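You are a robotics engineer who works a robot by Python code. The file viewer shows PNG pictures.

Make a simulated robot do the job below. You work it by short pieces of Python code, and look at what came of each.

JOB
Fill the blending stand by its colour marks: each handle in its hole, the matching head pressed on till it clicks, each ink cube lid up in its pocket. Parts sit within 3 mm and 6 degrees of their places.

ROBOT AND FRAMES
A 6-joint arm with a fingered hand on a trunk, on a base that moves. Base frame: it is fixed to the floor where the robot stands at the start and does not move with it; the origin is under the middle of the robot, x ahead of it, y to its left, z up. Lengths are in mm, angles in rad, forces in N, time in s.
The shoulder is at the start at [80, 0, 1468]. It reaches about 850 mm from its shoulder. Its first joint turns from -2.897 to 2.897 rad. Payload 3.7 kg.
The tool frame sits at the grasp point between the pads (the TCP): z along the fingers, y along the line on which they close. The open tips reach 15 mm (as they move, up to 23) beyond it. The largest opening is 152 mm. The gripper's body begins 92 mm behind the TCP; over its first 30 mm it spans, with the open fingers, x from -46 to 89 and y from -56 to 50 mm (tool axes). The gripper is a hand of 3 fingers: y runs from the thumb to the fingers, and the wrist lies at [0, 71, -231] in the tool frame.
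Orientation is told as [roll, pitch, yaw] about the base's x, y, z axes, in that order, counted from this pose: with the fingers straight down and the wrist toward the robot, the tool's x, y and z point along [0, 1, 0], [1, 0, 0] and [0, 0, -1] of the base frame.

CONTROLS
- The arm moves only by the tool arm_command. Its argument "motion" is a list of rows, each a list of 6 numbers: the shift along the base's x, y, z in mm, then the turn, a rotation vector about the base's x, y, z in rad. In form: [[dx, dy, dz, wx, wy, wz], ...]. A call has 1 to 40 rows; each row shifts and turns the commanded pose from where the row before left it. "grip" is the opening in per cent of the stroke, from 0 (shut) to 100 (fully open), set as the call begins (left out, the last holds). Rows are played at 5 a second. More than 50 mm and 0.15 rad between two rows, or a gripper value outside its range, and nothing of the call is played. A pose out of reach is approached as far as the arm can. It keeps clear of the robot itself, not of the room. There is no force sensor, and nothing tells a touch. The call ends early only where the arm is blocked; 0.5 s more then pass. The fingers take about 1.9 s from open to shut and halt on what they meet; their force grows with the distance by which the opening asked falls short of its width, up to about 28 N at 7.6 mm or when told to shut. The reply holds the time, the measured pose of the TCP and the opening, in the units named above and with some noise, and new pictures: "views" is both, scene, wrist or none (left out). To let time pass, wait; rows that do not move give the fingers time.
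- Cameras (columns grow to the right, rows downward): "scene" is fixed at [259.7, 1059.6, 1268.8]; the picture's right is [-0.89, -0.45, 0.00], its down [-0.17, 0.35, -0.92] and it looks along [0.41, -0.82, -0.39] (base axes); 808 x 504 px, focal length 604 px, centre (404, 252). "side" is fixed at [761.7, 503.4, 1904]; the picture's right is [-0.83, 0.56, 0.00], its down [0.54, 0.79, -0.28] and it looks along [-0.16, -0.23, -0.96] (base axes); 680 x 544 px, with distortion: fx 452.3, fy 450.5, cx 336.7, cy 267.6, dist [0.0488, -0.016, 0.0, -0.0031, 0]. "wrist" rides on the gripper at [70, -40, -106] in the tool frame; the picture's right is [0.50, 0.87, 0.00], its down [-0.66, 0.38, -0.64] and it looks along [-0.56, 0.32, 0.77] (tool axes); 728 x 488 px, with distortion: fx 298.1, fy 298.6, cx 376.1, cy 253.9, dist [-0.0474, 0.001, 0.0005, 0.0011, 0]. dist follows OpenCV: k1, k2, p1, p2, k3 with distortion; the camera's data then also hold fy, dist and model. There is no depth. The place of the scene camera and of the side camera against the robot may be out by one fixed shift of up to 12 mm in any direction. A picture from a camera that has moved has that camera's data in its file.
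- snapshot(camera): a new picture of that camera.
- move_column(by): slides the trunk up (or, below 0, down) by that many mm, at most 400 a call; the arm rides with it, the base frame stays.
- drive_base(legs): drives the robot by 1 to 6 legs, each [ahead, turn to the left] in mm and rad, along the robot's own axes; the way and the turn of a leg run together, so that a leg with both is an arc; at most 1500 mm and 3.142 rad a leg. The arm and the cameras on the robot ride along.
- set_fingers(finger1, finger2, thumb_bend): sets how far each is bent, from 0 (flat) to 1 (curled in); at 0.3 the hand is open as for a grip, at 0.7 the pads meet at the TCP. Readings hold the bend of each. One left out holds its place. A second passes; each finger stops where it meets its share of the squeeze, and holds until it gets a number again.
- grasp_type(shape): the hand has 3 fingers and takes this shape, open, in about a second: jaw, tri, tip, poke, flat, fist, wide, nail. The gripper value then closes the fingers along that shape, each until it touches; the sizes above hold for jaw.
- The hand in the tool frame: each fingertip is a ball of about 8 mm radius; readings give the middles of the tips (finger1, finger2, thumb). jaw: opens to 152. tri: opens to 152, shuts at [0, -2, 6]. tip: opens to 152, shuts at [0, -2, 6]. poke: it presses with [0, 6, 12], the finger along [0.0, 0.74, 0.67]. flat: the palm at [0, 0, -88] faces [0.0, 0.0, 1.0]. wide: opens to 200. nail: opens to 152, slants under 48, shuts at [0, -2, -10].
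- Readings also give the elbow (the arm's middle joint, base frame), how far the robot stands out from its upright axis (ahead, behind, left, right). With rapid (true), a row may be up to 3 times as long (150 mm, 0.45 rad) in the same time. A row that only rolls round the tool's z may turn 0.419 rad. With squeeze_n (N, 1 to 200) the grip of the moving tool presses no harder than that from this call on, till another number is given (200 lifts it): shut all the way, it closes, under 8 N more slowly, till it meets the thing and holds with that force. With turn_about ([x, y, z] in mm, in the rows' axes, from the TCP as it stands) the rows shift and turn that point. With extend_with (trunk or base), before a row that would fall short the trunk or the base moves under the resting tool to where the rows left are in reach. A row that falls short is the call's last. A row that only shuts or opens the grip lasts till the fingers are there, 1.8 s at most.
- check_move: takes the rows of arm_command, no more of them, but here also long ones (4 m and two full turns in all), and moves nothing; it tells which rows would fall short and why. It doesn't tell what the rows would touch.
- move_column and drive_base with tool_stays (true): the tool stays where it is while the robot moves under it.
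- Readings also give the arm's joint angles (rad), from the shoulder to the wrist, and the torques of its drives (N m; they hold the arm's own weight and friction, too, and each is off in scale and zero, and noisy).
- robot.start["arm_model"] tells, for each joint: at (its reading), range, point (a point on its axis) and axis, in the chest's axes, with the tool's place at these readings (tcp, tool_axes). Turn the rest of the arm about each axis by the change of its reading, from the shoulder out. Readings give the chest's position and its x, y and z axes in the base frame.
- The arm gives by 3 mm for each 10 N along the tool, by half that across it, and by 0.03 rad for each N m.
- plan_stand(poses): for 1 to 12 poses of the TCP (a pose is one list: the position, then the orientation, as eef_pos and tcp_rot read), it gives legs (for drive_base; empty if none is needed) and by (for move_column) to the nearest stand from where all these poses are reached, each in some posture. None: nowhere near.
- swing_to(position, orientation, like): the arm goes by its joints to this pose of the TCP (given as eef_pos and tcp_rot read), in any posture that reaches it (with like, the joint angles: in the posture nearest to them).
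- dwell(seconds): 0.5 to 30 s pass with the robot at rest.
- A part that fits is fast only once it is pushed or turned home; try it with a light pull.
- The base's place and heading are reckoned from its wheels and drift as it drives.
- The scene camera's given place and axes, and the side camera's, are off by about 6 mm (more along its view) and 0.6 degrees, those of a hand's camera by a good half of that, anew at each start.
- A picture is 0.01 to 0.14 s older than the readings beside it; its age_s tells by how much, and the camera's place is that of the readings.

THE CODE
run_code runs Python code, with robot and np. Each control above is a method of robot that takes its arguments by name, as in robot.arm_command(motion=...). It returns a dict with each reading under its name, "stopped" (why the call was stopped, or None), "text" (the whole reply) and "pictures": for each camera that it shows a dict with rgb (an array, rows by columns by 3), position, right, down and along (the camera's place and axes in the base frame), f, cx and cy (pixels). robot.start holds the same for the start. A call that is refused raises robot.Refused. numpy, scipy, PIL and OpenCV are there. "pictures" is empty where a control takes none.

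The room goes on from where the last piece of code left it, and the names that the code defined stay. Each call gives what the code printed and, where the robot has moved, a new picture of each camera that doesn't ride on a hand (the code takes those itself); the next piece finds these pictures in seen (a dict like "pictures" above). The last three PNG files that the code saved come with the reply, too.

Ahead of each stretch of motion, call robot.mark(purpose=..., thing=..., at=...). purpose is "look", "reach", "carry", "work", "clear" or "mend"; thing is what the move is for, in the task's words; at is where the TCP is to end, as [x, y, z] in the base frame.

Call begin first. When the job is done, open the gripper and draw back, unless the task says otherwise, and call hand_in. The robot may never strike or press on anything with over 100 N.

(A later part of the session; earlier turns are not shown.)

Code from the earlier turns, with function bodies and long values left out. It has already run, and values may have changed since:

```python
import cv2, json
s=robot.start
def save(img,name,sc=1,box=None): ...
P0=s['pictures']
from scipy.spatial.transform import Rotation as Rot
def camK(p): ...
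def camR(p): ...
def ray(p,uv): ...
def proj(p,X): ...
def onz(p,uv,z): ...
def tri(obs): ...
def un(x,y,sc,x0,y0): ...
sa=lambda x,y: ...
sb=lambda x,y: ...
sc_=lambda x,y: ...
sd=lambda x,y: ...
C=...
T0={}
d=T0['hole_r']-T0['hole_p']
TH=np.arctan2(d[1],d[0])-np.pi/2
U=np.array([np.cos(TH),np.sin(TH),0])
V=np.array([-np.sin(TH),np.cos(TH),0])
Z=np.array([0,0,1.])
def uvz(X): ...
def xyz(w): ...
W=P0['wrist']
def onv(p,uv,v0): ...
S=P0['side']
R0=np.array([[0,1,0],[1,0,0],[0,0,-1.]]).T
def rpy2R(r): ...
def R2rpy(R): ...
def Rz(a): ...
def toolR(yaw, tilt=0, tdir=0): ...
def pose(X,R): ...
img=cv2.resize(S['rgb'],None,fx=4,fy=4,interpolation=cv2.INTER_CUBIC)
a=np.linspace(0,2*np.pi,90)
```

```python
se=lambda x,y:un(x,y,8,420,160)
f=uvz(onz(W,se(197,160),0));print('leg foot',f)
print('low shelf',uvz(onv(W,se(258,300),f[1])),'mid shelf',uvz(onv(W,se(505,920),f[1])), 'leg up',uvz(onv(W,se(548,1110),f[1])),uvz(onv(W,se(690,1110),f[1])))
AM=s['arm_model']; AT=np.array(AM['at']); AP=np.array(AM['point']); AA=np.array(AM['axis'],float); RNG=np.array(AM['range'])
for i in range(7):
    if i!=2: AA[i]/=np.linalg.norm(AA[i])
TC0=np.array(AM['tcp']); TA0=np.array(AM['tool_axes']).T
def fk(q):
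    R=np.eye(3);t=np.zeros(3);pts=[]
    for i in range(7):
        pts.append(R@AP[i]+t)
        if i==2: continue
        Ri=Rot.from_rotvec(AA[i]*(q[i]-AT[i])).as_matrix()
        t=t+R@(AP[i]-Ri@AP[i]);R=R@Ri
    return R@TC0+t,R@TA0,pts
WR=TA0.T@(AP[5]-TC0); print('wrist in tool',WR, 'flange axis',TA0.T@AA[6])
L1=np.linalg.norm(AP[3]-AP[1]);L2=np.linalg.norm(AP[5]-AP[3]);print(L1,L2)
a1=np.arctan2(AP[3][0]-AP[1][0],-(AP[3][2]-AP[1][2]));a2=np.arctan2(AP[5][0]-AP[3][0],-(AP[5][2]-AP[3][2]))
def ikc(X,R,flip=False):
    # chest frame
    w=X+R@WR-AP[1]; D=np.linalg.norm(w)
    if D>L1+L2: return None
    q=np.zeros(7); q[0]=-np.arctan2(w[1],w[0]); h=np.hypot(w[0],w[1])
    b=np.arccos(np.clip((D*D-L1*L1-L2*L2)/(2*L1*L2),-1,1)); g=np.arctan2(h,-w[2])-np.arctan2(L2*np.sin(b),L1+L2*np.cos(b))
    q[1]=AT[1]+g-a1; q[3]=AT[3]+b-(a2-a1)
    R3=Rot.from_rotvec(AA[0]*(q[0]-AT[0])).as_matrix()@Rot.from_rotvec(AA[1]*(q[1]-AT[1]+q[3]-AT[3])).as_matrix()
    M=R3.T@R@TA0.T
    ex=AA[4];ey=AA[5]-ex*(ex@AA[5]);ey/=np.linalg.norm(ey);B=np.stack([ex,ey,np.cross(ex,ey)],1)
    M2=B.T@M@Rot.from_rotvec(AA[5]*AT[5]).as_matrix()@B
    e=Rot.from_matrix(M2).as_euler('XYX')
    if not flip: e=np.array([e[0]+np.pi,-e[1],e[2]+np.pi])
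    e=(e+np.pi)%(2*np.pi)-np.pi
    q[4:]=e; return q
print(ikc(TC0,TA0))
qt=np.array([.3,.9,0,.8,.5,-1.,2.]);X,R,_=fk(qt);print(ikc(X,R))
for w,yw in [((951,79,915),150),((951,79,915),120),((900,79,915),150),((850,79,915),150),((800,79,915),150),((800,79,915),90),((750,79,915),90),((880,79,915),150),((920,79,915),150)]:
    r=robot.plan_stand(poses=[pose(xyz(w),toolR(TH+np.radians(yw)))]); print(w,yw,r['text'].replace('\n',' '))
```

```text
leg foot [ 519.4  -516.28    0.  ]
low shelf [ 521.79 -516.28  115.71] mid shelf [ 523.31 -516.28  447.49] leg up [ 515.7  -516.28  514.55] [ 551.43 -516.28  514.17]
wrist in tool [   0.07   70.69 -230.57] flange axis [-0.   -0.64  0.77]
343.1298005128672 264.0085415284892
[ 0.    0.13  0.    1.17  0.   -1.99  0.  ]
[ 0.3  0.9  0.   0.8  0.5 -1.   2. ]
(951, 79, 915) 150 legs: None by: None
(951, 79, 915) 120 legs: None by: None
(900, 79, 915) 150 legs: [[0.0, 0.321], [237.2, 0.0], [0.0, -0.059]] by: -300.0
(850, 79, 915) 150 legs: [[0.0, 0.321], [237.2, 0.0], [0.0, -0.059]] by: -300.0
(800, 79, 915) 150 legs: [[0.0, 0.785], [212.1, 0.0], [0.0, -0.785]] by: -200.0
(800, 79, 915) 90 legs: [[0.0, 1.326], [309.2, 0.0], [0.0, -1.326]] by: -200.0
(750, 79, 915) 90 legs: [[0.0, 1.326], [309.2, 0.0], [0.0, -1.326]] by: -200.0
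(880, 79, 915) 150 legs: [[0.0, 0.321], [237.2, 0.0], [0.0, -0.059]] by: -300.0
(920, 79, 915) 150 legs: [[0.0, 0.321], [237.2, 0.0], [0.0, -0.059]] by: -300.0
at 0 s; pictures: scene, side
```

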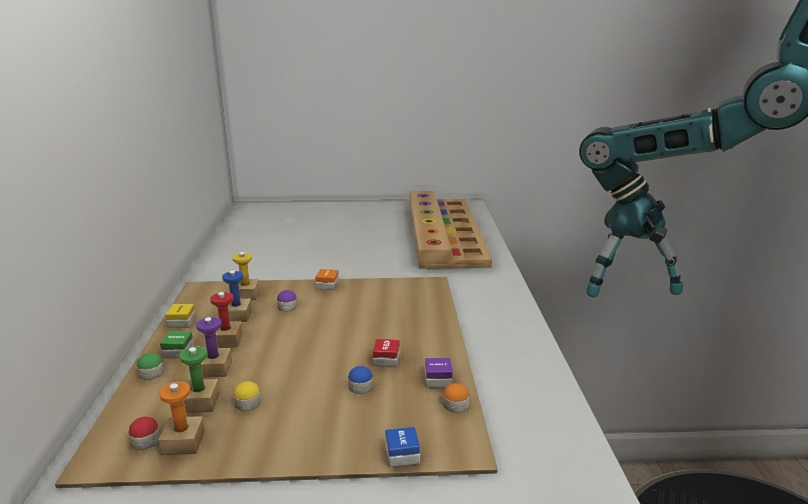

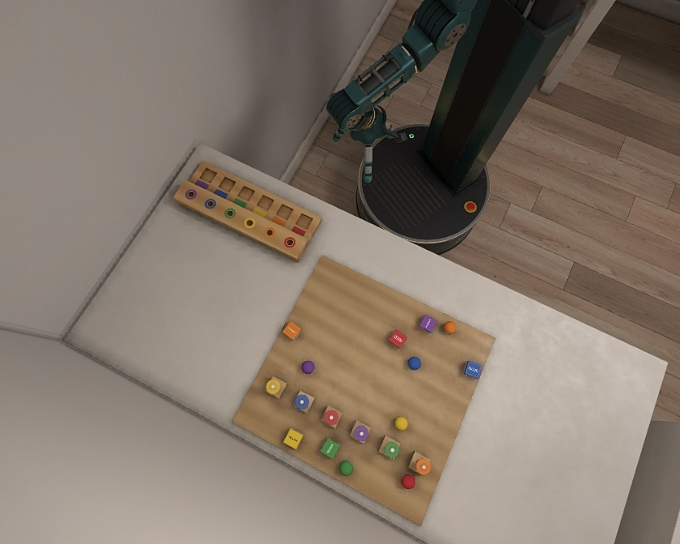

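```python
from scipy.spatial.transform import Slerp
import time, pickle
def TR(phi,tilt=0,tdir=0):  # degrees, table frame
    return toolR(TH+np.radians(phi),np.radians(tilt),TH+np.radians(tdir))
class St: pass
G=St(); G.X=np.array([330.,-0.3,798.]); G.R=R0.copy(); G.last=s; G.log=[]
def chest(r=None):
    r=r or G.last; return np.array(r['chest position']),np.array(r['chest axes']).T
def ikw(X,R,ch=None):
    c,A=ch or chest(); return ikc(A.T@(np.array(X)-c),A.T@R)
def dense(wps,X0=None,Rs=None,blend=25):
    X0=G.X if X0 is None else X0; Rs=G.R if Rs is None else Rs
    Xs=[np.array(X0,float)]+[np.array(w[0],float) for w in wps]; Rr=[Rs]
    for w in wps: Rr.append(Rr[-1] if w[1] is None else w[1])
    P=[];Q=[];SP=[]
    for i in range(len(wps)):
        rv=Rot.from_matrix(Rr[i+1]@Rr[i].T).as_rotvec()
        L=max(np.linalg.norm(Xs[i+1]-Xs[i]),np.linalg.norm(rv)*330,0.5); n=int(np.ceil(L/0.5))
        sp=wps[i][2] if len(wps[i])>2 else 46
        for t in np.arange(n)/n:
            P.append(Xs[i]+t*(Xs[i+1]-Xs[i])); Q.append((i,t)); SP.append(sp)
    P.append(Xs[-1]);Q.append((len(wps)-1,1.));SP.append(SP[-1])
    P=np.array(P);N=len(P)
    rvs=[Rot.from_matrix(Rr[i+1]@Rr[i].T).as_rotvec() for i in range(len(wps))]
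    qs=np.array([(Rot.from_rotvec(rvs[i]*t)*Rot.from_matrix(Rr[i])).as_quat() for i,t in Q])
    for k in range(1,N):
        if qs[k]@qs[k-1]<0: qs[k]*=-1
    if blend>0 and len(wps)>1:
        h=int(blend/0.5);cp=np.vstack([np.zeros(3),np.cumsum(P,0)]);cq=np.vstack([np.zeros(4),np.cumsum(qs,0)])
        k=np.arange(N);hh=np.minimum(h,np.minimum(k,N-1-k)//2)
        P=(cp[k+hh+1]-cp[k-hh])/(2*hh+1)[:,None];qs=(cq[k+hh+1]-cq[k-hh])/(2*hh+1)[:,None]
    return P,Rot.from_quat(qs),np.array(SP,float)
def plan(wps,X0=None,Rs=None,blend=25,acc=16.):
    P,Q,SP=dense(wps,X0,Rs,blend)
    ds=np.maximum(np.maximum(np.linalg.norm(np.diff(P,axis=0),axis=1),(Q[1:]*Q[:-1].inv()).magnitude()*330),1e-6)
    v=SP.copy();v[0]=v[-1]=0.5
    for k in range(1,len(v)): v[k]=min(v[k],np.sqrt(v[k-1]**2+2*acc*ds[k-1]))
    for k in range(len(v)-2,-1,-1): v[k]=min(v[k],np.sqrt(v[k+1]**2+2*acc*ds[k]))
    t=np.concatenate([[0],np.cumsum(ds/(0.5*(v[1:]+v[:-1])))]);n=max(1,int(np.ceil(t[-1])))
    idx=np.clip(np.searchsorted(t,np.linspace(0,t[-1],n+1)),0,len(t)-1);idx[-1]=len(t)-1
    Ps=P[idx];Qs=Q[idx]
    rows=np.hstack([np.diff(Ps,axis=0),(Qs[1:]*Qs[:-1].inv()).as_rotvec()])
    return rows,Ps,Qs
def audit(Ps,Qs,ch=None,show=False):
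    c,A=ch or chest();bad=[];mn=[1e9,1e9];prev=None
    for k,(X,R) in enumerate(zip(Ps,Qs.as_matrix())):
        q=ikw(X,R,(c,A))
        if q is None: bad.append((k,'reach'));continue
        for j in (0,1,3,4,5,6):
            if not RNG[j][0]+.02<q[j]<RNG[j][1]-.01: bad.append((k,j,round(q[j],2)))
        if prev is not None and np.abs(q-prev).max()>0.6: bad.append((k,'jump'))
        prev=q
        e=uvz(c+A@fk(q)[2][3]); 
        dcl=np.hypot(max(494-e[0],0),max(e[2]-840,0)); mn[0]=min(mn[0],dcl)
        if show: print(k,uvz(X),q,e)
    return bad,round(mn[0]),prev
def meas(r): return np.array(r['eef_pos'],float),rpy2R(r['tcp_rot'])
def report(r):
    X,R=meas(r);print('t',r['time'],'stop',r['stopped'],'uvz',uvz(X),'err',uvz(X-G.X),'rot err',np.degrees(Rot.from_matrix(R@G.R.T).as_rotvec()),'gap',r['finger_gap'],'chest z',r['chest position'][2])
def go(wps,grip=None,blend=25,hold=0,force=False,acc=16.,**kw):
    rows,Ps,Qs=plan(wps,blend=blend,acc=acc)
    bad,cl,q=audit(Ps,Qs)
    if (bad or cl<100) and not force: raise RuntimeError(f'audit {bad} elbow {cl}')
    rows=np.vstack([rows,np.zeros((hold,6))])
    if grip is not None: kw['grip']=float(grip)
    assert len(rows)<=40,len(rows)
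    r=robot.arm_command(motion=rows.tolist(),**kw)
    G.X=Ps[-1].copy();G.R=Qs[-1].as_matrix();G.last=r;G.log.append(r);report(r)
    if r['stopped']: print(r['text'])
    return r
wps=[([350,0,812],toolR(np.radians(50))),([440,0,960],toolR(np.radians(105))),([560,0,1330],toolR(np.radians(150)))]
rows,Ps,Qs=plan(wps,blend=120)
print(len(rows),audit(Ps,Qs,show=True))
print(robot.check_move(motion=rows.tolist())['text'])
```

```text
0 [ 288.76 -159.75  798.  ] [ 0.    0.13  0.    1.17 -0.   -2.    0.  ] [ 138.37  -76.67 1132.95]
1 [ 289.28 -160.03  798.41] [-0.01  0.13  0.    1.17 -0.01 -2.   -0.02] [ 138.97  -76.49 1133.05]
2 [ 290.78 -160.83  799.6 ] [-0.02  0.13  0.    1.17 -0.06 -2.   -0.08] [ 140.49  -75.85 1133.3 ]
3 [ 293.23 -162.13  801.55] [-0.05  0.13  0.    1.18 -0.12 -2.   -0.18] [ 142.3   -74.43 1133.53]
4 [ 296.05 -163.64  803.78] [-0.08  0.13  0.    1.18 -0.2  -1.99 -0.3 ] [ 143.34  -72.33 1133.54]
5 [ 298.84 -165.12  806.  ] [-0.1   0.13  0.    1.2  -0.27 -1.97 -0.42] [ 143.23  -69.88 1133.28]
6 [ 302.   -166.81  809.  ] [-0.13  0.12  0.    1.22 -0.34 -1.95 -0.54] [ 142.09  -67.21 1132.8 ]
7 [ 307.55 -169.84  817.32] [-0.15  0.12  0.    1.26 -0.42 -1.95 -0.66] [ 140.67  -64.8  1132.3 ]
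8 [ 314.28 -173.53  828.35] [-0.17  0.11  0.    1.31 -0.48 -1.94 -0.8 ] [ 139.12  -62.73 1131.82]
9 [ 322.74 -178.18  843.17] [-0.19  0.11  0.    1.38 -0.55 -1.93 -0.94] [ 138.08  -61.19 1131.51]
10 [ 332.84 -183.74  861.67] [-0.2   0.11  0.    1.45 -0.61 -1.92 -1.1 ] [ 138.29  -60.43 1131.5 ]
11 [ 344.07 -189.94  882.73] [-0.21  0.11  0.    1.52 -0.66 -1.9  -1.26] [ 140.14  -60.51 1131.88]
12 [ 355.5  -196.25  904.21] [-0.21  0.12  0.    1.59 -0.7  -1.88 -1.42] [ 143.05  -61.19 1132.55]
13 [ 367.41 -202.83  928.73] [-0.21  0.14  0.    1.66 -0.72 -1.85 -1.59] [ 147.8   -62.76 1133.73]
14 [ 380.42 -210.01  960.11] [-0.2   0.16  0.    1.75 -0.73 -1.85 -1.78] [ 156.49  -65.99 1136.12]
15 [ 394.85 -217.98 1000.22] [-0.19  0.21  0.    1.84 -0.73 -1.86 -1.98] [ 171.81  -71.97 1141.06]
16 [ 408.48 -225.5  1042.98] [-0.18  0.28  0.    1.91 -0.71 -1.89 -2.17] [ 192.74  -80.43 1149.33]
17 [ 421.12 -232.48 1086.5 ] [-0.17  0.37  0.    1.96 -0.7  -1.94 -2.33] [ 217.8   -90.97 1161.78]
18 [ 433.54 -239.34 1130.26] [-0.15  0.47  0.    1.99 -0.68 -2.   -2.48] [ 245.26 -103.23 1179.13]
19 [ 445.97 -246.2  1174.01] [-0.14  0.58  0.    2.   -0.65 -2.05 -2.61] [ 273.23 -116.74 1201.72]
20 [ 458.25 -252.98 1217.29] [-0.12  0.7   0.    1.98 -0.62 -2.1  -2.73] [ 299.69 -130.71 1229.17]
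21 [ 470.68 -259.84 1261.04] [-0.11  0.83  0.    1.94 -0.57 -2.14 -2.83] [ 323.69 -144.79 1261.6 ]
22 [ 481.48 -265.8  1299.09] [-0.1   0.94  0.    1.88 -0.52 -2.17 -2.89] [ 341.45 -156.52 1293.06]
23 [ 488.1  -269.45 1322.39] [-0.09  1.    0.    1.83 -0.48 -2.19 -2.93] [ 350.66 -163.3  1313.59]
24 [ 490.26 -270.65 1330.  ] [-0.08  1.03  0.    1.82 -0.47 -2.19 -2.94] [ 353.38 -165.43 1320.49]
24 ([(0, 5, np.float64(-2.0)), (1, 5, np.float64(-2.0)), (2, 5, np.float64(-2.0)), (3, 5, np.float64(-2.0)), (4, 5, np.float64(-1.99)), (18, 5, np.float64(-2.0)), (19, 5, np.float64(-2.05)), (20, 5, np.float64(-2.1)), (21, 5, np.float64(-2.14)), (22, 5, np.float64(-2.17)), (23, 5, np.float64(-2.19)), (24, 5, np.float64(-2.19))], 421, array([-0.08,  1.03,  0.  ,  1.82, -0.47, -2.19, -2.94]))
would fall short: row 19, 20, 21, 22, 23 (row 19: joint 5 at its end (1 is at the shoulder); short by 31.0 mm and 0.052 rad; no clear posture reaches the last pose from here; it does with the base -100.0 mm ahead and 0.0 to the left; it does with the tool turned by [-0.262, -0.454, 0.0] rad about the base axes; with extend_with the robot looks for a place from which the rows are in reach)
fingertips at the last pose, as now bent (base frame): [[487.0, -42.0, 1324.0], [560.0, 84.0, 1324.0], [633.0, -42.0, 1324.0]]
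at 0 s; pictures: scene, side
```

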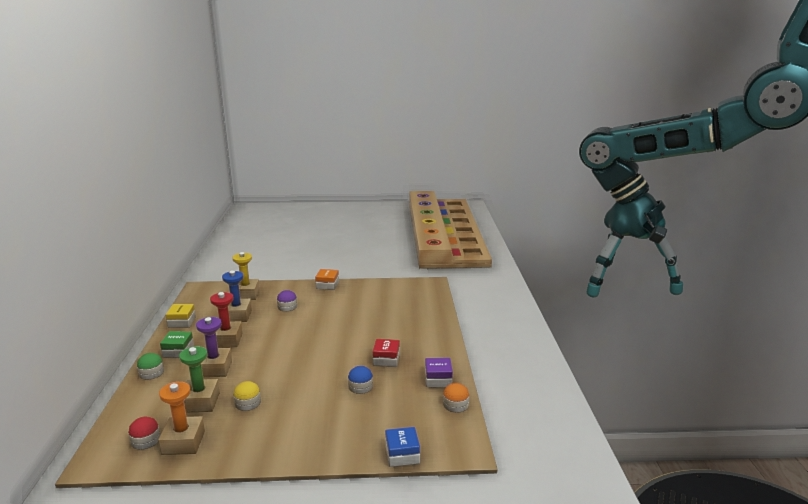

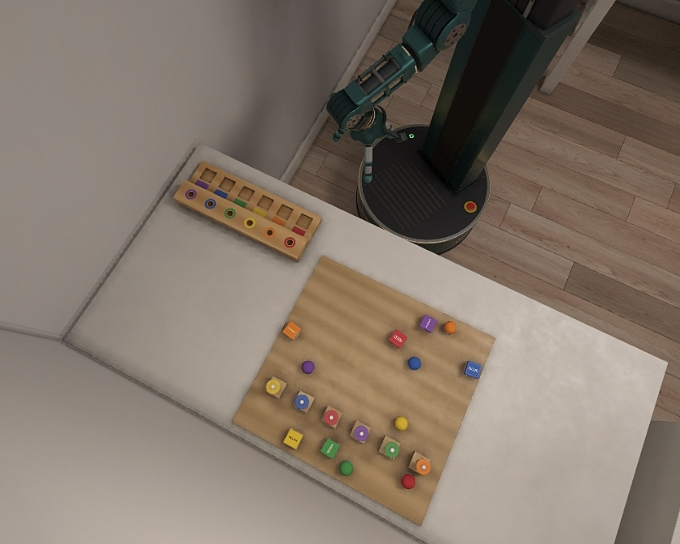

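```python
def mkchest(su,sv,zc):
    hd=TH+np.arctan2(sv,su); A=Rz(hd); c=xyz([su,sv,zc])-A@np.array([80,0,0]); return c,A
def feas(w,R,su,sv,zc):
    c,A=mkchest(su,sv,zc); q=ikc(A.T@(xyz(w)-c),A.T@R)
    if q is None or q[3]<0.236+0.2: return False
    if not all(RNG[j][0]+.04<q[j]<RNG[j][1]-.04 for j in (0,1,3,4,5,6)): return False
    e=uvz(c+A@fk(q)[2][3]); return np.hypot(max(494-e[0],0),max(e[2]-840,0))>130
def rng(ws,R,su=315,sv=65):
    ok=[z for z in range(1000,1480,10) if all(feas(w,R,su,sv,z) for w in ws)]
    return (ok[0],ok[-1]) if ok else None
cols='roygbp'
for c in cols:
    w=uvz(T0['pin_'+c]);print('handle',c,[(ph,t,rng([[w[0],w[1],900],[w[0],w[1],950]],TR(ph,t,np.degrees(np.arctan2(w[1]-65,w[0]-315))))) for ph,t in [(np.round(np.degrees(np.arctan2(w[1]-65,w[0]-315))+165),t) for t in (0,3)]])
for c in cols:
    w=uvz(T0['hole_'+c]);print('hole',c,[(ph,rng([[w[0],w[1],900],[w[0],w[1],980]],TR(ph))) for ph in (75,90,105,120)])
for c in cols:
    w=uvz(T0['hole_'+c]);print('pocket',c,[(ph,rng([[573,w[1],860],[573,w[1],930]],TR(ph))) for ph in (60,90,120)])
for c in cols:
  for k in ('head_','cube_'):
    w=uvz(T0[k+c]);d=np.degrees(np.arctan2(w[1]-65,w[0]-315));print(k,c,round(d),[(t,rng([[w[0],w[1],852],[w[0]-10,w[1],900]],TR(d+160,t,d))) for t in (0,8,11,14,17)])
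```

```text
handle r [(np.float64(166.0), 0, (1000, 1330)), (np.float64(166.0), 3, (1000, 1360))]
handle o [(np.float64(184.0), 0, None), (np.float64(184.0), 3, (1060, 1240))]
handle y [(np.float64(154.0), 0, (1020, 1290)), (np.float64(154.0), 3, (1000, 1320))]
handle g [(np.float64(179.0), 0, (1030, 1280)), (np.float64(179.0), 3, (1000, 1310))]
handle b [(np.float64(160.0), 0, (1000, 1320)), (np.float64(160.0), 3, (1000, 1350))]
handle p [(np.float64(173.0), 0, (1000, 1320)), (np.float64(173.0), 3, (1000, 1350))]
hole r [(75, (1370, 1470)), (90, (1330, 1470)), (105, (1300, 1470)), (120, (1290, 1470))]
hole o [(75, (1320, 1470)), (90, (1290, 1470)), (105, (1270, 1470)), (120, (1270, 1470))]
hole y [(75, (1270, 1470)), (90, (1240, 1470)), (105, (1230, 1470)), (120, (1350, 1470))]
hole g [(75, (1190, 1470)), (90, (1180, 1470)), (105, (1200, 1470)), (120, None)]
hole b [(75, (1070, 1400)), (90, (1110, 1420)), (105, (1130, 1440)), (120, None)]
hole p [(75, (1050, 1290)), (90, (1010, 1330)), (105, (1000, 1350)), (120, None)]
pocket r [(60, (1370, 1470)), (90, (1290, 1470)), (120, (1280, 1470))]
pocket o [(60, (1330, 1470)), (90, (1260, 1470)), (120, (1410, 1470))]
pocket y [(60, (1290, 1470)), (90, (1250, 1470)), (120, None)]
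pocket g [(60, (1230, 1470)), (90, (1230, 1470)), (120, None)]
pocket b [(60, (1180, 1410)), (90, (1200, 1450)), (120, None)]
pocket p [(60, (1090, 1320)), (90, (1140, 1370)), (120, None)]
head_ r 18 [(0, None), (8, None), (11, (1010, 1120)), (14, (1010, 1190)), (17, (1070, 1220))]
cube_ r 10 [(0, (1280, 1470)), (8, (1280, 1470)), (11, (1280, 1470)), (14, (1270, 1470)), (17, (1260, 1470))]
head_ o 26 [(0, (1270, 1470)), (8, (1260, 1470)), (11, (1250, 1470)), (14, (1250, 1470)), (17, (1240, 1470))]
cube_ o -17 [(0, (1230, 1460)), (8, (1260, 1470)), (11, (1270, 1470)), (14, (1270, 1470)), (17, (1280, 1470))]
head_ y 15 [(0, (1150, 1360)), (8, (1200, 1400)), (11, (1210, 1410)), (14, (1230, 1420)), (17, (1240, 1430))]
cube_ y -3 [(0, None), (8, None), (11, None), (14, (1000, 1170)), (17, (1060, 1210))]
head_ g 7 [(0, None), (8, None), (11, None), (14, (1000, 1140)), (17, (1040, 1190))]
cube_ g 3 [(0, None), (8, (1000, 1160)), (11, (1020, 1210)), (14, (1080, 1240)), (17, (1110, 1260))]
head_ b 16 [(0, (1270, 1470)), (8, (1280, 1470)), (11, (1280, 1470)), (14, (1280, 1470)), (17, (1280, 1470))]
cube_ b 32 [(0, (1270, 1470)), (8, (1270, 1470)), (11, (1270, 1470)), (14, (1270, 1470)), (17, (1270, 1470))]
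head_ p -8 [(0, (1190, 1410)), (8, (1230, 1440)), (11, (1240, 1450)), (14, (1250, 1450)), (17, (1260, 1460))]
cube_ p 19 [(0, (1270, 1470)), (8, (1260, 1470)), (11, (1260, 1470)), (14, (1250, 1470)), (17, (1240, 1470))]
at 0 s; pictures: none, as the robot has not moved
```

```python
wps=[([365,0,805],toolR(np.radians(50))),([500,0,960],toolR(np.radians(110))),([625,0,1170],toolR(np.radians(160)))]
rows,Ps,Qs=plan(wps,blend=120)
print(len(rows),audit(Ps,Qs,show=True))
print(robot.check_move(motion=rows.tolist())['text'])
```

```text
0 [ 288.76 -159.75  798.  ] [ 0.    0.13  0.    1.17 -0.   -2.    0.  ] [ 138.37  -76.67 1132.95]
1 [ 289.66 -160.24  798.21] [-0.01  0.13  0.    1.17 -0.01 -2.   -0.02] [ 139.49  -76.78 1133.19]
2 [ 292.28 -161.66  798.8 ] [-0.02  0.14  0.    1.16 -0.06 -1.99 -0.08] [ 142.52  -76.92 1133.85]
3 [ 296.51 -163.94  799.76] [-0.05  0.15  0.    1.15 -0.12 -1.99 -0.18] [ 146.8   -76.72 1134.79]
4 [ 301.42 -166.6   800.88] [-0.08  0.16  0.    1.14 -0.2  -1.97 -0.3 ] [ 150.77  -75.89 1135.64]
5 [ 306.29 -169.23  801.99] [-0.1   0.17  0.    1.14 -0.27 -1.95 -0.41] [ 153.57  -74.55 1136.18]
6 [ 311.54 -172.08  803.79] [-0.13  0.17  0.    1.14 -0.34 -1.92 -0.52] [ 155.37  -72.89 1136.47]
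7 [ 319.82 -176.62  810.99] [-0.15  0.17  0.    1.16 -0.41 -1.9  -0.65] [ 157.28  -71.56 1136.83]
8 [ 329.59 -181.98  820.96] [-0.16  0.18  0.    1.2  -0.48 -1.89 -0.78] [ 159.08  -70.52 1137.21]
9 [ 341.53 -188.55  834.74] [-0.18  0.18  0.    1.24 -0.54 -1.87 -0.92] [ 161.52  -70.06 1137.84]
10 [ 355.36 -196.18  852.03] [-0.18  0.19  0.    1.3  -0.6  -1.86 -1.07] [ 165.19  -70.44 1138.91]
11 [ 370.95 -204.78  872.42] [-0.19  0.21  0.    1.35 -0.65 -1.84 -1.23] [ 170.52  -71.78 1140.64]
12 [ 386.49 -213.36  892.8 ] [-0.19  0.23  0.    1.4  -0.68 -1.8  -1.38] [ 176.57  -73.72 1142.76]
13 [ 402.22 -222.05  913.56] [-0.19  0.25  0.    1.45 -0.7  -1.77 -1.54] [ 183.44  -76.35 1145.39]
14 [ 418.05 -230.79  936.02] [-0.18  0.28  0.    1.49 -0.71 -1.73 -1.7 ] [ 191.42  -79.86 1148.75]
15 [ 434.39 -239.8   961.19] [-0.17  0.31  0.    1.54 -0.7  -1.7  -1.86] [ 201.18  -84.6  1153.3 ]
16 [ 450.87 -248.91  988.51] [-0.16  0.36  0.    1.58 -0.67 -1.67 -2.02] [ 212.9   -90.73 1159.42]
17 [ 467.81 -258.25 1018.05] [-0.14  0.41  0.    1.61 -0.62 -1.65 -2.19] [ 226.86  -98.57 1167.75]
18 [ 485.03 -267.76 1050.78] [-0.12  0.47  0.    1.63 -0.56 -1.64 -2.35] [ 243.39 -108.37 1179.19]
19 [ 502.32 -277.31 1083.96] [-0.1   0.55  0.    1.63 -0.49 -1.65 -2.5 ] [ 261.13 -119.77 1193.75]
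20 [ 519.8  -286.96 1117.5 ] [-0.08  0.63  0.    1.62 -0.4  -1.65 -2.65] [ 279.44 -132.62 1211.86]
21 [ 534.81 -295.24 1146.3 ] [-0.07  0.71  0.    1.59 -0.32 -1.66 -2.76] [ 294.92 -144.47 1230.32]
22 [ 544.12 -300.38 1164.17] [-0.05  0.76  0.    1.56 -0.27 -1.66 -2.83] [ 304.22 -152.06 1243.19]
23 [ 547.16 -302.06 1170.  ] [-0.05  0.77  0.    1.55 -0.25 -1.66 -2.85] [ 307.18 -154.57 1247.63]
23 ([(0, 5, np.float64(-2.0)), (1, 5, np.float64(-2.0)), (2, 5, np.float64(-1.99))], 422, array([-0.05,  0.77,  0.  ,  1.55, -0.25, -1.66, -2.85]))
every row is in reach
fingertips at the last pose, as now bent (base frame): [[560.0, -54.0, 1164.0], [610.0, 83.0, 1164.0], [704.0, -29.0, 1164.0]]
at 0 s; pictures: scene, side
```

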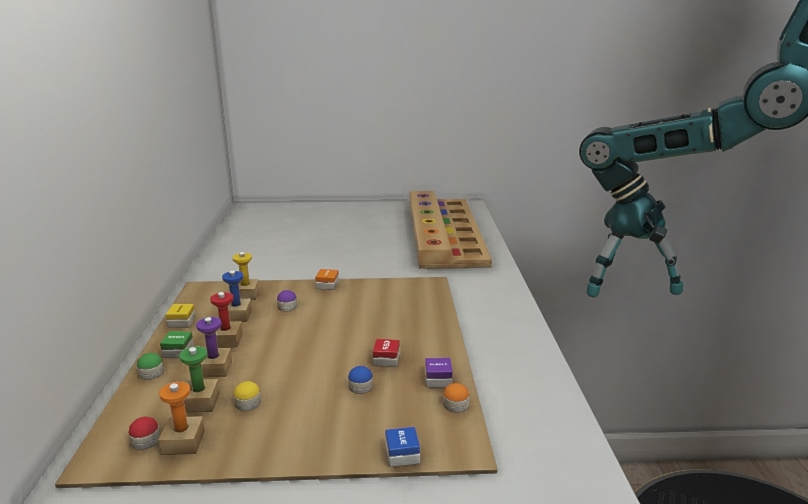

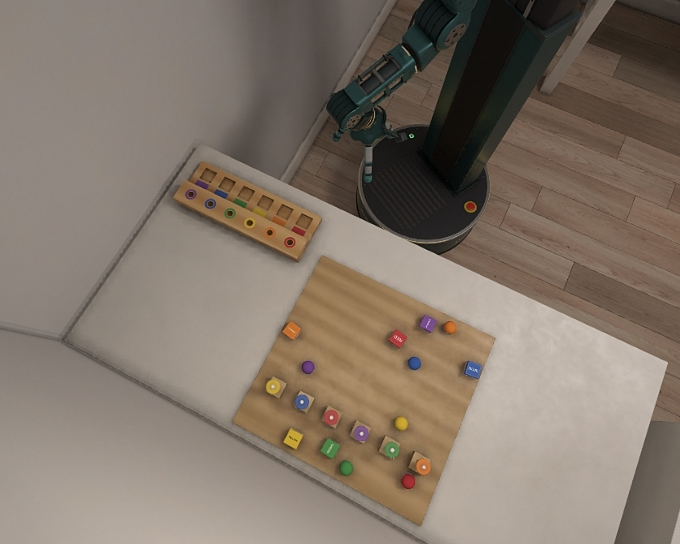

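```python
RH=xyz(uvz(T0['pin_r'])-[0,0,8])
robot.mark(purpose='reach',thing='red handle',at=RH.tolist())
r=go(wps,grip=36,blend=120,force=True)
print(r['text'])
VIEWS=[]
def look(n=4,name=None,cam='wrist'):
    ims=[];rs=[]
    for i in range(n):
        r=robot.snapshot(camera=cam);rs.append(r);ims.append(r['pictures'][cam]['rgb'].astype(np.float32))
    p=dict(rs[-1]['pictures'][cam]);p['rgb']=np.mean(ims,0).round().astype(np.uint8)
    for k in('position','right','down','along'): p[k]=np.mean([r['pictures'][cam][k] for r in rs],0)
    Uu,_,Vt=np.linalg.svd(camR(p));M=Uu@Vt;p['right'],p['down'],p['along']=M
    p['rs']=[{k:v for k,v in r.items() if k!='pictures'} for r in rs];p['name']=name;p['cmd']=(G.X.copy(),G.R.copy())
    if cam=='wrist': VIEWS.append(p)
    return p
p=look(4,'first');print(p['rs'][0]['text']);print([r.get('eef_pos') for r in p['rs']],[r.get('time') for r in p['rs']])
save(p['rgb'],'a.png',2)
```

```text
t 5.1 stop None uvz [ 547.4  -301.62 1171.9 ] err [0.24 0.44 1.9 ] rot err [0.09 0.09 0.14] gap 55.4 chest z 1467.0
time: 5.1
eef_pos: [625.0, 0.5, 1171.9]
tcp_rot: [-0.001, -0.002, 2.795]
finger_gap: 55.4
shape: jaw
bend: [0.56, 0.56, 0.56]
fingertips: [[30.3, 18.5, 5.6], [-31.2, 17.7, 5.9], [0.7, -36.3, 5.5]]
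joint angles: [-0.051, 0.777, 0.0, 1.543, -0.25, -1.658, -2.852]
joint torques: [-0.18, 15.04, -0.09, 4.3, -0.22, 0.37, -0.01]
elbow: [346.2, 13.7, 1247.4]
joints allow a turn about the tool's z of: [1.047, -0.175]
trunk travel left (down, up): [-829.0, 11.0]
robot x, y, heading: [-1.9, -2.9, 0.002]
stands out: [701.0, 268.0, 304.0, 304.0]
chest position: [0.1, -0.3, 1467.0]
chest axes: [[1.0, 0.0, 0.0], [0.0, 1.0, 0.0001], [0.0, -0.0001, 1.0]]
taken
[None, None, None, None] [None, None, None, None]
at 5 s; pictures: scene, side, a.png
```

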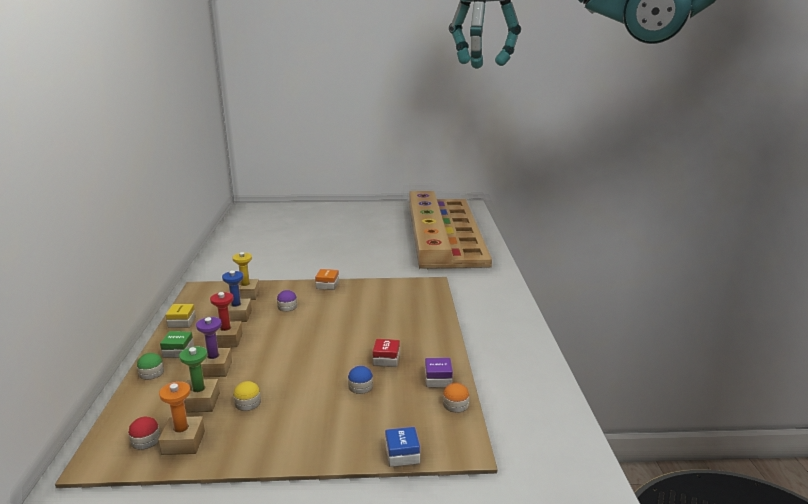

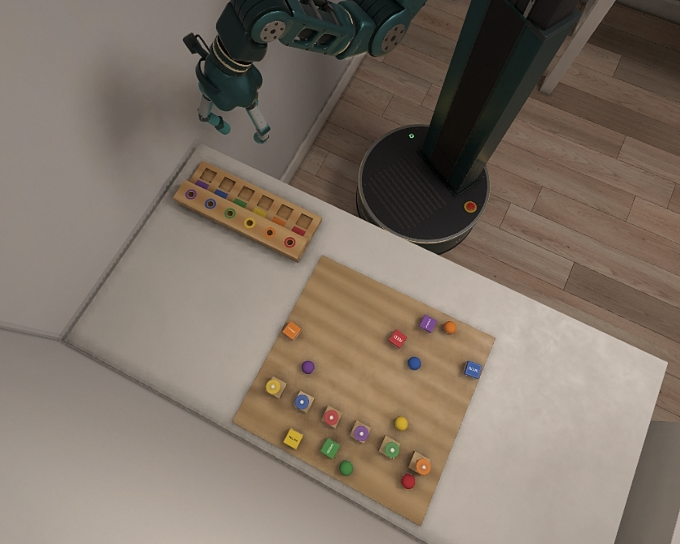

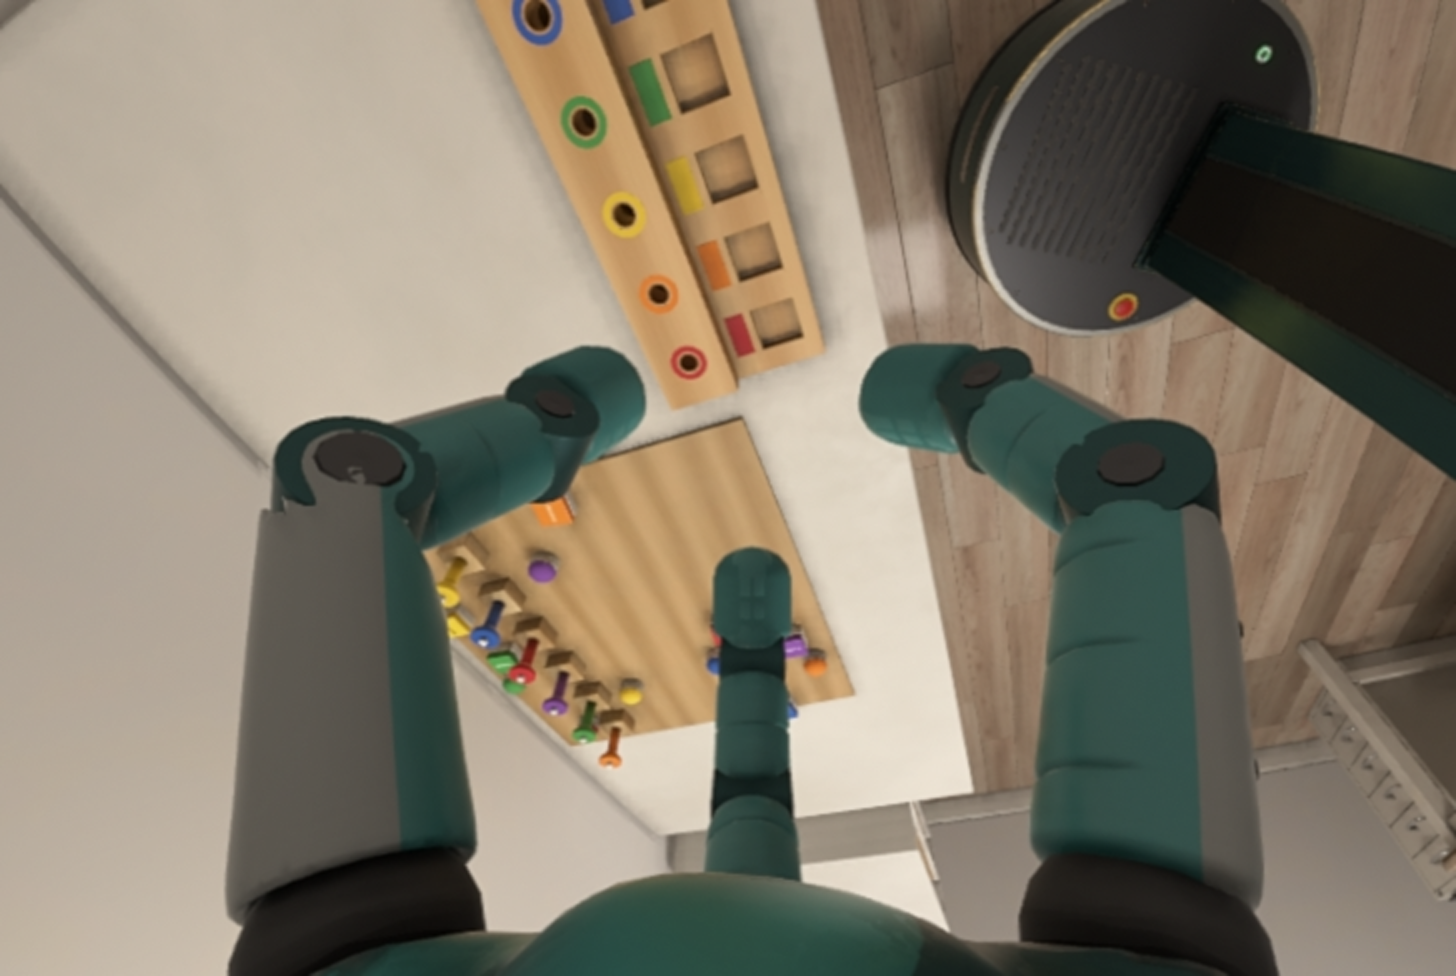

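```python
h2=lambda x,y:un(x,y,2,0,0)
for k,px in [('hole_b',(538,15)),('hole_g',(584,121)),('hole_y',(624,214)),('hole_o',(659,293)),('hole_r',(689,362)),('brd1',(742,419)),('brd2',(856,694)),('pin_o',(610,766)),('st_fl',(823,351))]:
    X,e=tri([(p,h2(*px)),(P0['scene'],C[k][0])]);X2,e2=tri([(p,h2(*px)),(P0['side'],C[k][1])])
    print(k,uvz(onz(p,h2(*px),T0[k][2])),uvz(T0[k]),uvz(X),e,uvz(X2),e2)
for px in [(818,0),(884,335),(974,792)]: print(uvz(onz(p,h2(*px),835)))
for i in range(3):
    q=robot.snapshot(camera='wrist')['pictures']['wrist'];print({a:b for a,b in q.items() if a in('position','right','along','age_s')})
sc=seen['scene']; sdd=seen['side']
X,R=meas(G.last); tips=X+(R@np.array(G.last['fingertips']).T).T
def marks(p,pts,sc,box,name,col=(255,0,0),rad=3):
    x0,y0,x1,y1=box;img=cv2.resize(p['rgb'][y0:y1,x0:x1],None,fx=sc,fy=sc,interpolation=cv2.INTER_CUBIC)
    if len(pts):
      for q in proj(p,pts): cv2.circle(img,(int(round((q[0]-x0+.5)*sc-.5)),int(round((q[1]-y0+.5)*sc-.5))),rad,col,-1)
    if name: save(img,name)
    return img
marks(sc,tips,10,(435,0,535,80),'a.png');marks(sdd,tips,8,(170,20,290,150),'b.png');marks(p,tips,3,(220,140,520,360),'c.png')
```

```text
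hole_b [ 629.9  -420.72  869.98] [ 642.93 -415.39  869.98] [ 639.97 -422.92  863.39] [8.2, 8.2] [ 633.52 -422.24  856.77] [0.2, 0.2]
hole_g [ 630.17 -367.16  870.2 ] [ 643.03 -359.69  870.2 ] [ 640.26 -368.2   863.24] [8.1, 8.1] [ 633.54 -366.47  856.53] [0.4, 0.4]
hole_y [ 630.76 -312.64  870.15] [ 643.17 -304.26  870.15] [ 640.45 -312.5   863.44] [7.7, 7.7] [ 634.05 -310.13  856.66] [0.4, 0.4]
hole_o [ 630.7  -258.55  870.12] [ 643.11 -248.69  870.12] [ 640.27 -257.3   863.31] [7.6, 7.6] [ 634.07 -253.99  855.96] [0.6, 0.6]
hole_r [ 630.96 -204.13  870.45] [ 642.99 -193.23  870.45] [ 640.22 -201.83  863.7 ] [7.3, 7.3] [ 634.21 -197.68  856.43] [0.6, 0.6]
brd1 [ 617.17 -126.53  838.12] [ 627.19 -113.74  838.12] [ 624.92 -123.12  831.09] [6.2, 6.2] [ 619.14 -117.32  823.67] [1.5, 1.5]
brd2 [614.09 309.33 841.97] [626.18 340.31 841.97] [621.94 328.22 829.14] [5.3, 5.3] [617.44 345.43 820.03] [1.6, 1.6]
pin_o [932.5  260.59 911.4 ] [948.96 288.15 911.4 ] [949.6  280.8  902.62] [4.9, 4.9] [949.85 290.45 895.02] [1.5, 1.5]
st_fl [ 535.57 -170.78  850.4 ] [ 545.43 -157.87  850.4 ] [ 541.95 -168.82  843.86] [6.3, 6.3] [ 535.1  -162.09  833.96] [1.2, 1.2]
[ 482.92 -376.78  835.  ]
[ 487.43 -161.09  835.  ]
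[492.21 673.53 835.  ]
{'position': array([ 640.3,  -79.3, 1276.1]), 'right': array([-0.98, -0.18,  0.  ]), 'along': array([-0.11,  0.63, -0.76]), 'age_s': 0.046}
{'position': array([ 640.3,  -79.3, 1276.1]), 'right': array([-0.98, -0.18,  0.  ]), 'along': array([-0.11,  0.63, -0.76]), 'age_s': 0.046}
{'position': array([ 640.3,  -79.3, 1276.1]), 'right': array([-0.98, -0.18,  0.  ]), 'along': array([-0.11,  0.63, -0.76]), 'age_s': 0.046}
at 5 s; pictures: a.png, b.png, c.png
```

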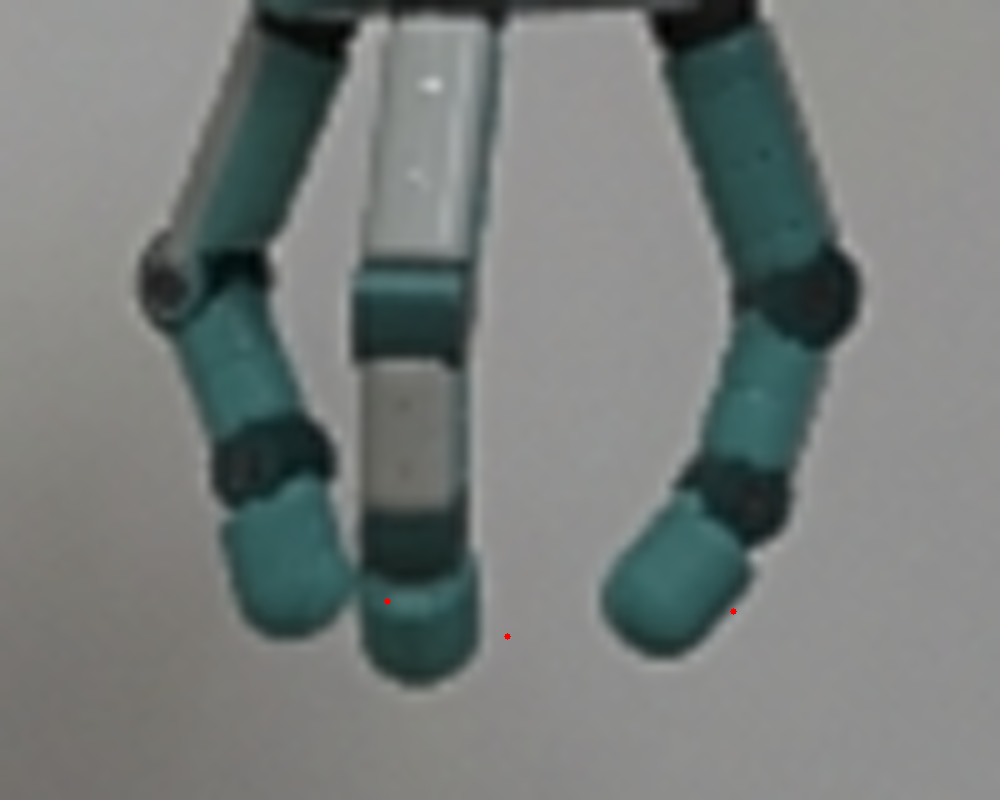

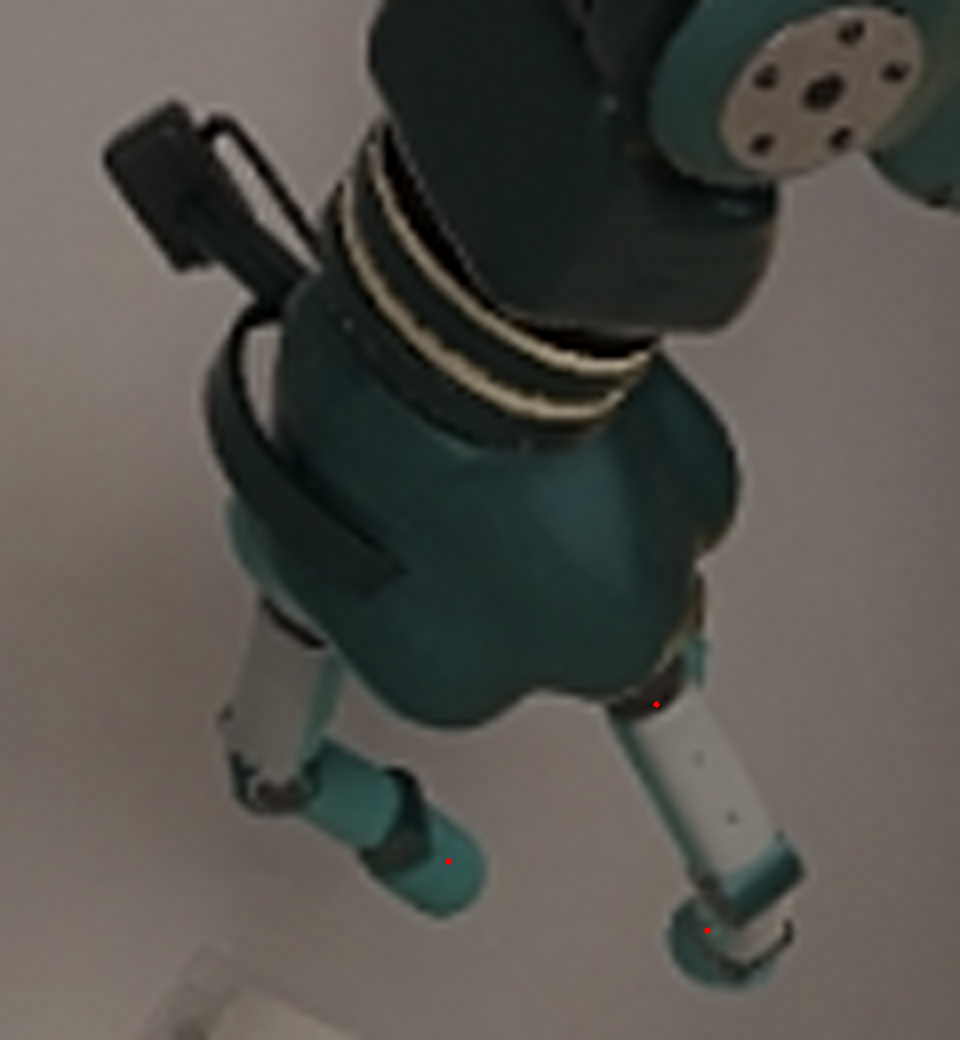

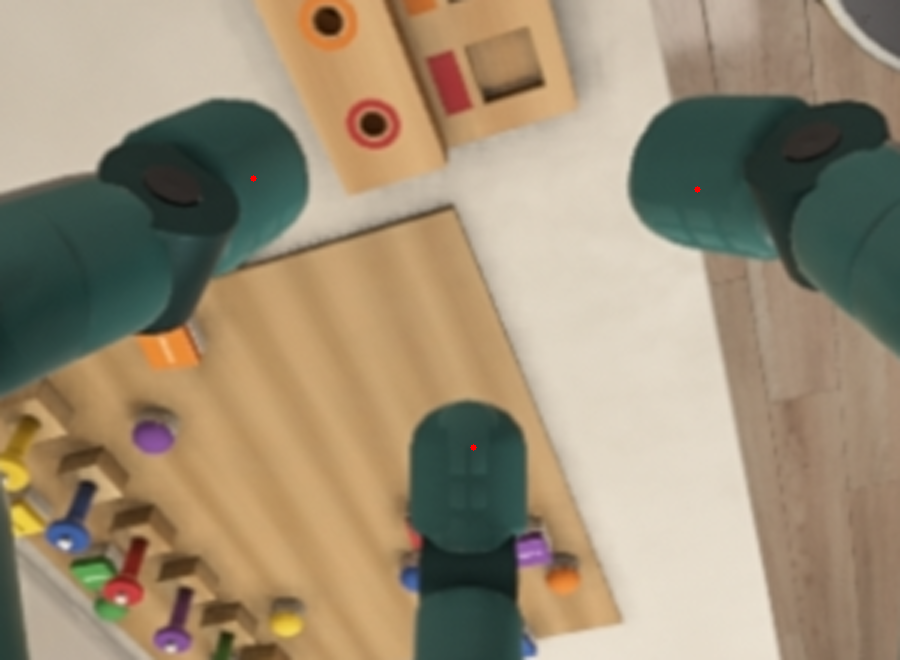

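```python
def endp(legs):
    x=y=h=0
    for a,t in legs:
        if abs(t)<1e-6: x+=a*np.cos(h);y+=a*np.sin(h)
        else:
            x+=a/t*(np.sin(h+t)-np.sin(h));y+=-a/t*(np.cos(h+t)-np.cos(h));h+=t
    return x,y,h
for w in [(930,-100),(930,130),(940,130),(945,150),(930,290),(945,290),(955,290),(950,-140),(965,-140)]:
    r=robot.plan_stand(poses=[pose(xyz([w[0],w[1],915]),toolR(TH+np.radians(160)))])
    if r['legs'] is None: print(w,None)
    else:
        x,y,h=endp(r['legs']);print(w,np.array([x,y]),uvz([x,y,0]),round(np.degrees(h-TH)),r['by'])
a=robot.snapshot(camera='wrist')['pictures']['wrist']['rgb'].astype(float);b=robot.snapshot(camera='wrist')['pictures']['wrist']['rgb'].astype(float);print(np.std(a-b))
```

```text
(930, -100) [225.08  74.84] [233.22 -43.26   0.  ] -29 -300.0
(930, 130) None
(940, 130) None
(945, 150) None
(930, 290) [  0.09 450.  ] [217.56 393.91   0.  ] -14 -300.0
(945, 290) None
(955, 290) None
(950, -140) [225.08  74.84] [233.22 -43.26   0.  ] -14 -300.0
(965, -140) None
1.1622516725735523
at 5 s; pictures: scene, side
```

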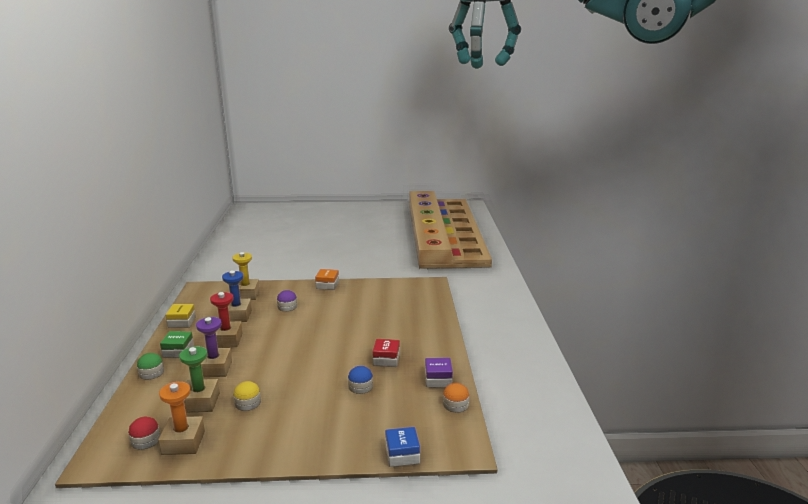

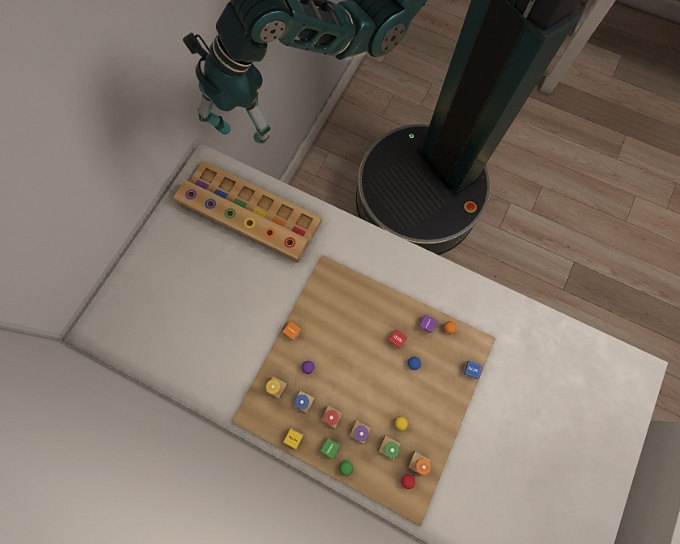

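```python
def sync(r):
    # commanded pose rides with the chest
    c0,A0=chest();c1,A1=chest(r);G.X=c1+A1@A0.T@(G.X-c0);G.R=A1@A0.T@G.R;G.last=r;G.log.append(r);report(r)
    if r['stopped']: print(r['text'])
r=robot.drive_base(legs=[[0,0.702],[235.5,0]]);sync(r);print(r['text'])
p=look(4,'drive');save(p['rgb'],'a.png',2)
```

```text
t 9.2 stop None uvz [ 848.08  154.69 1168.9 ] err [0.38 1.65 0.04] rot err [-0.   -0.01  0.05] gap 55.4 chest z 1467.3
time: 9.2
eef_pos: [667.7, 545.3, 1168.9]
tcp_rot: [0.001, -0.002, -2.808]
finger_gap: 55.4
shape: jaw
bend: [0.56, 0.56, 0.56]
fingertips: [[30.3, 18.5, 5.6], [-31.2, 17.7, 5.9], [0.7, -36.3, 5.5]]
joint angles: [-0.051, 0.773, 0.0, 1.546, -0.253, -1.658, -2.85]
joint torques: [0.45, 15.82, -0.04, 4.03, -0.2, 0.4, -0.06]
elbow: [443.8, 370.4, 1247.3]
trunk travel left (down, up): [-829.0, 11.0]
robot x, y, heading: [181.9, 148.6, 0.681]
stands out: [703.0, 268.0, 304.0, 304.0]
chest position: [183.7, 150.1, 1467.3]
chest axes: [[0.7764, 0.6302, -0.0023], [-0.6302, 0.7764, 0.0], [0.0018, 0.0015, 1.0]]
at 9 s; pictures: scene, side, a.png
```

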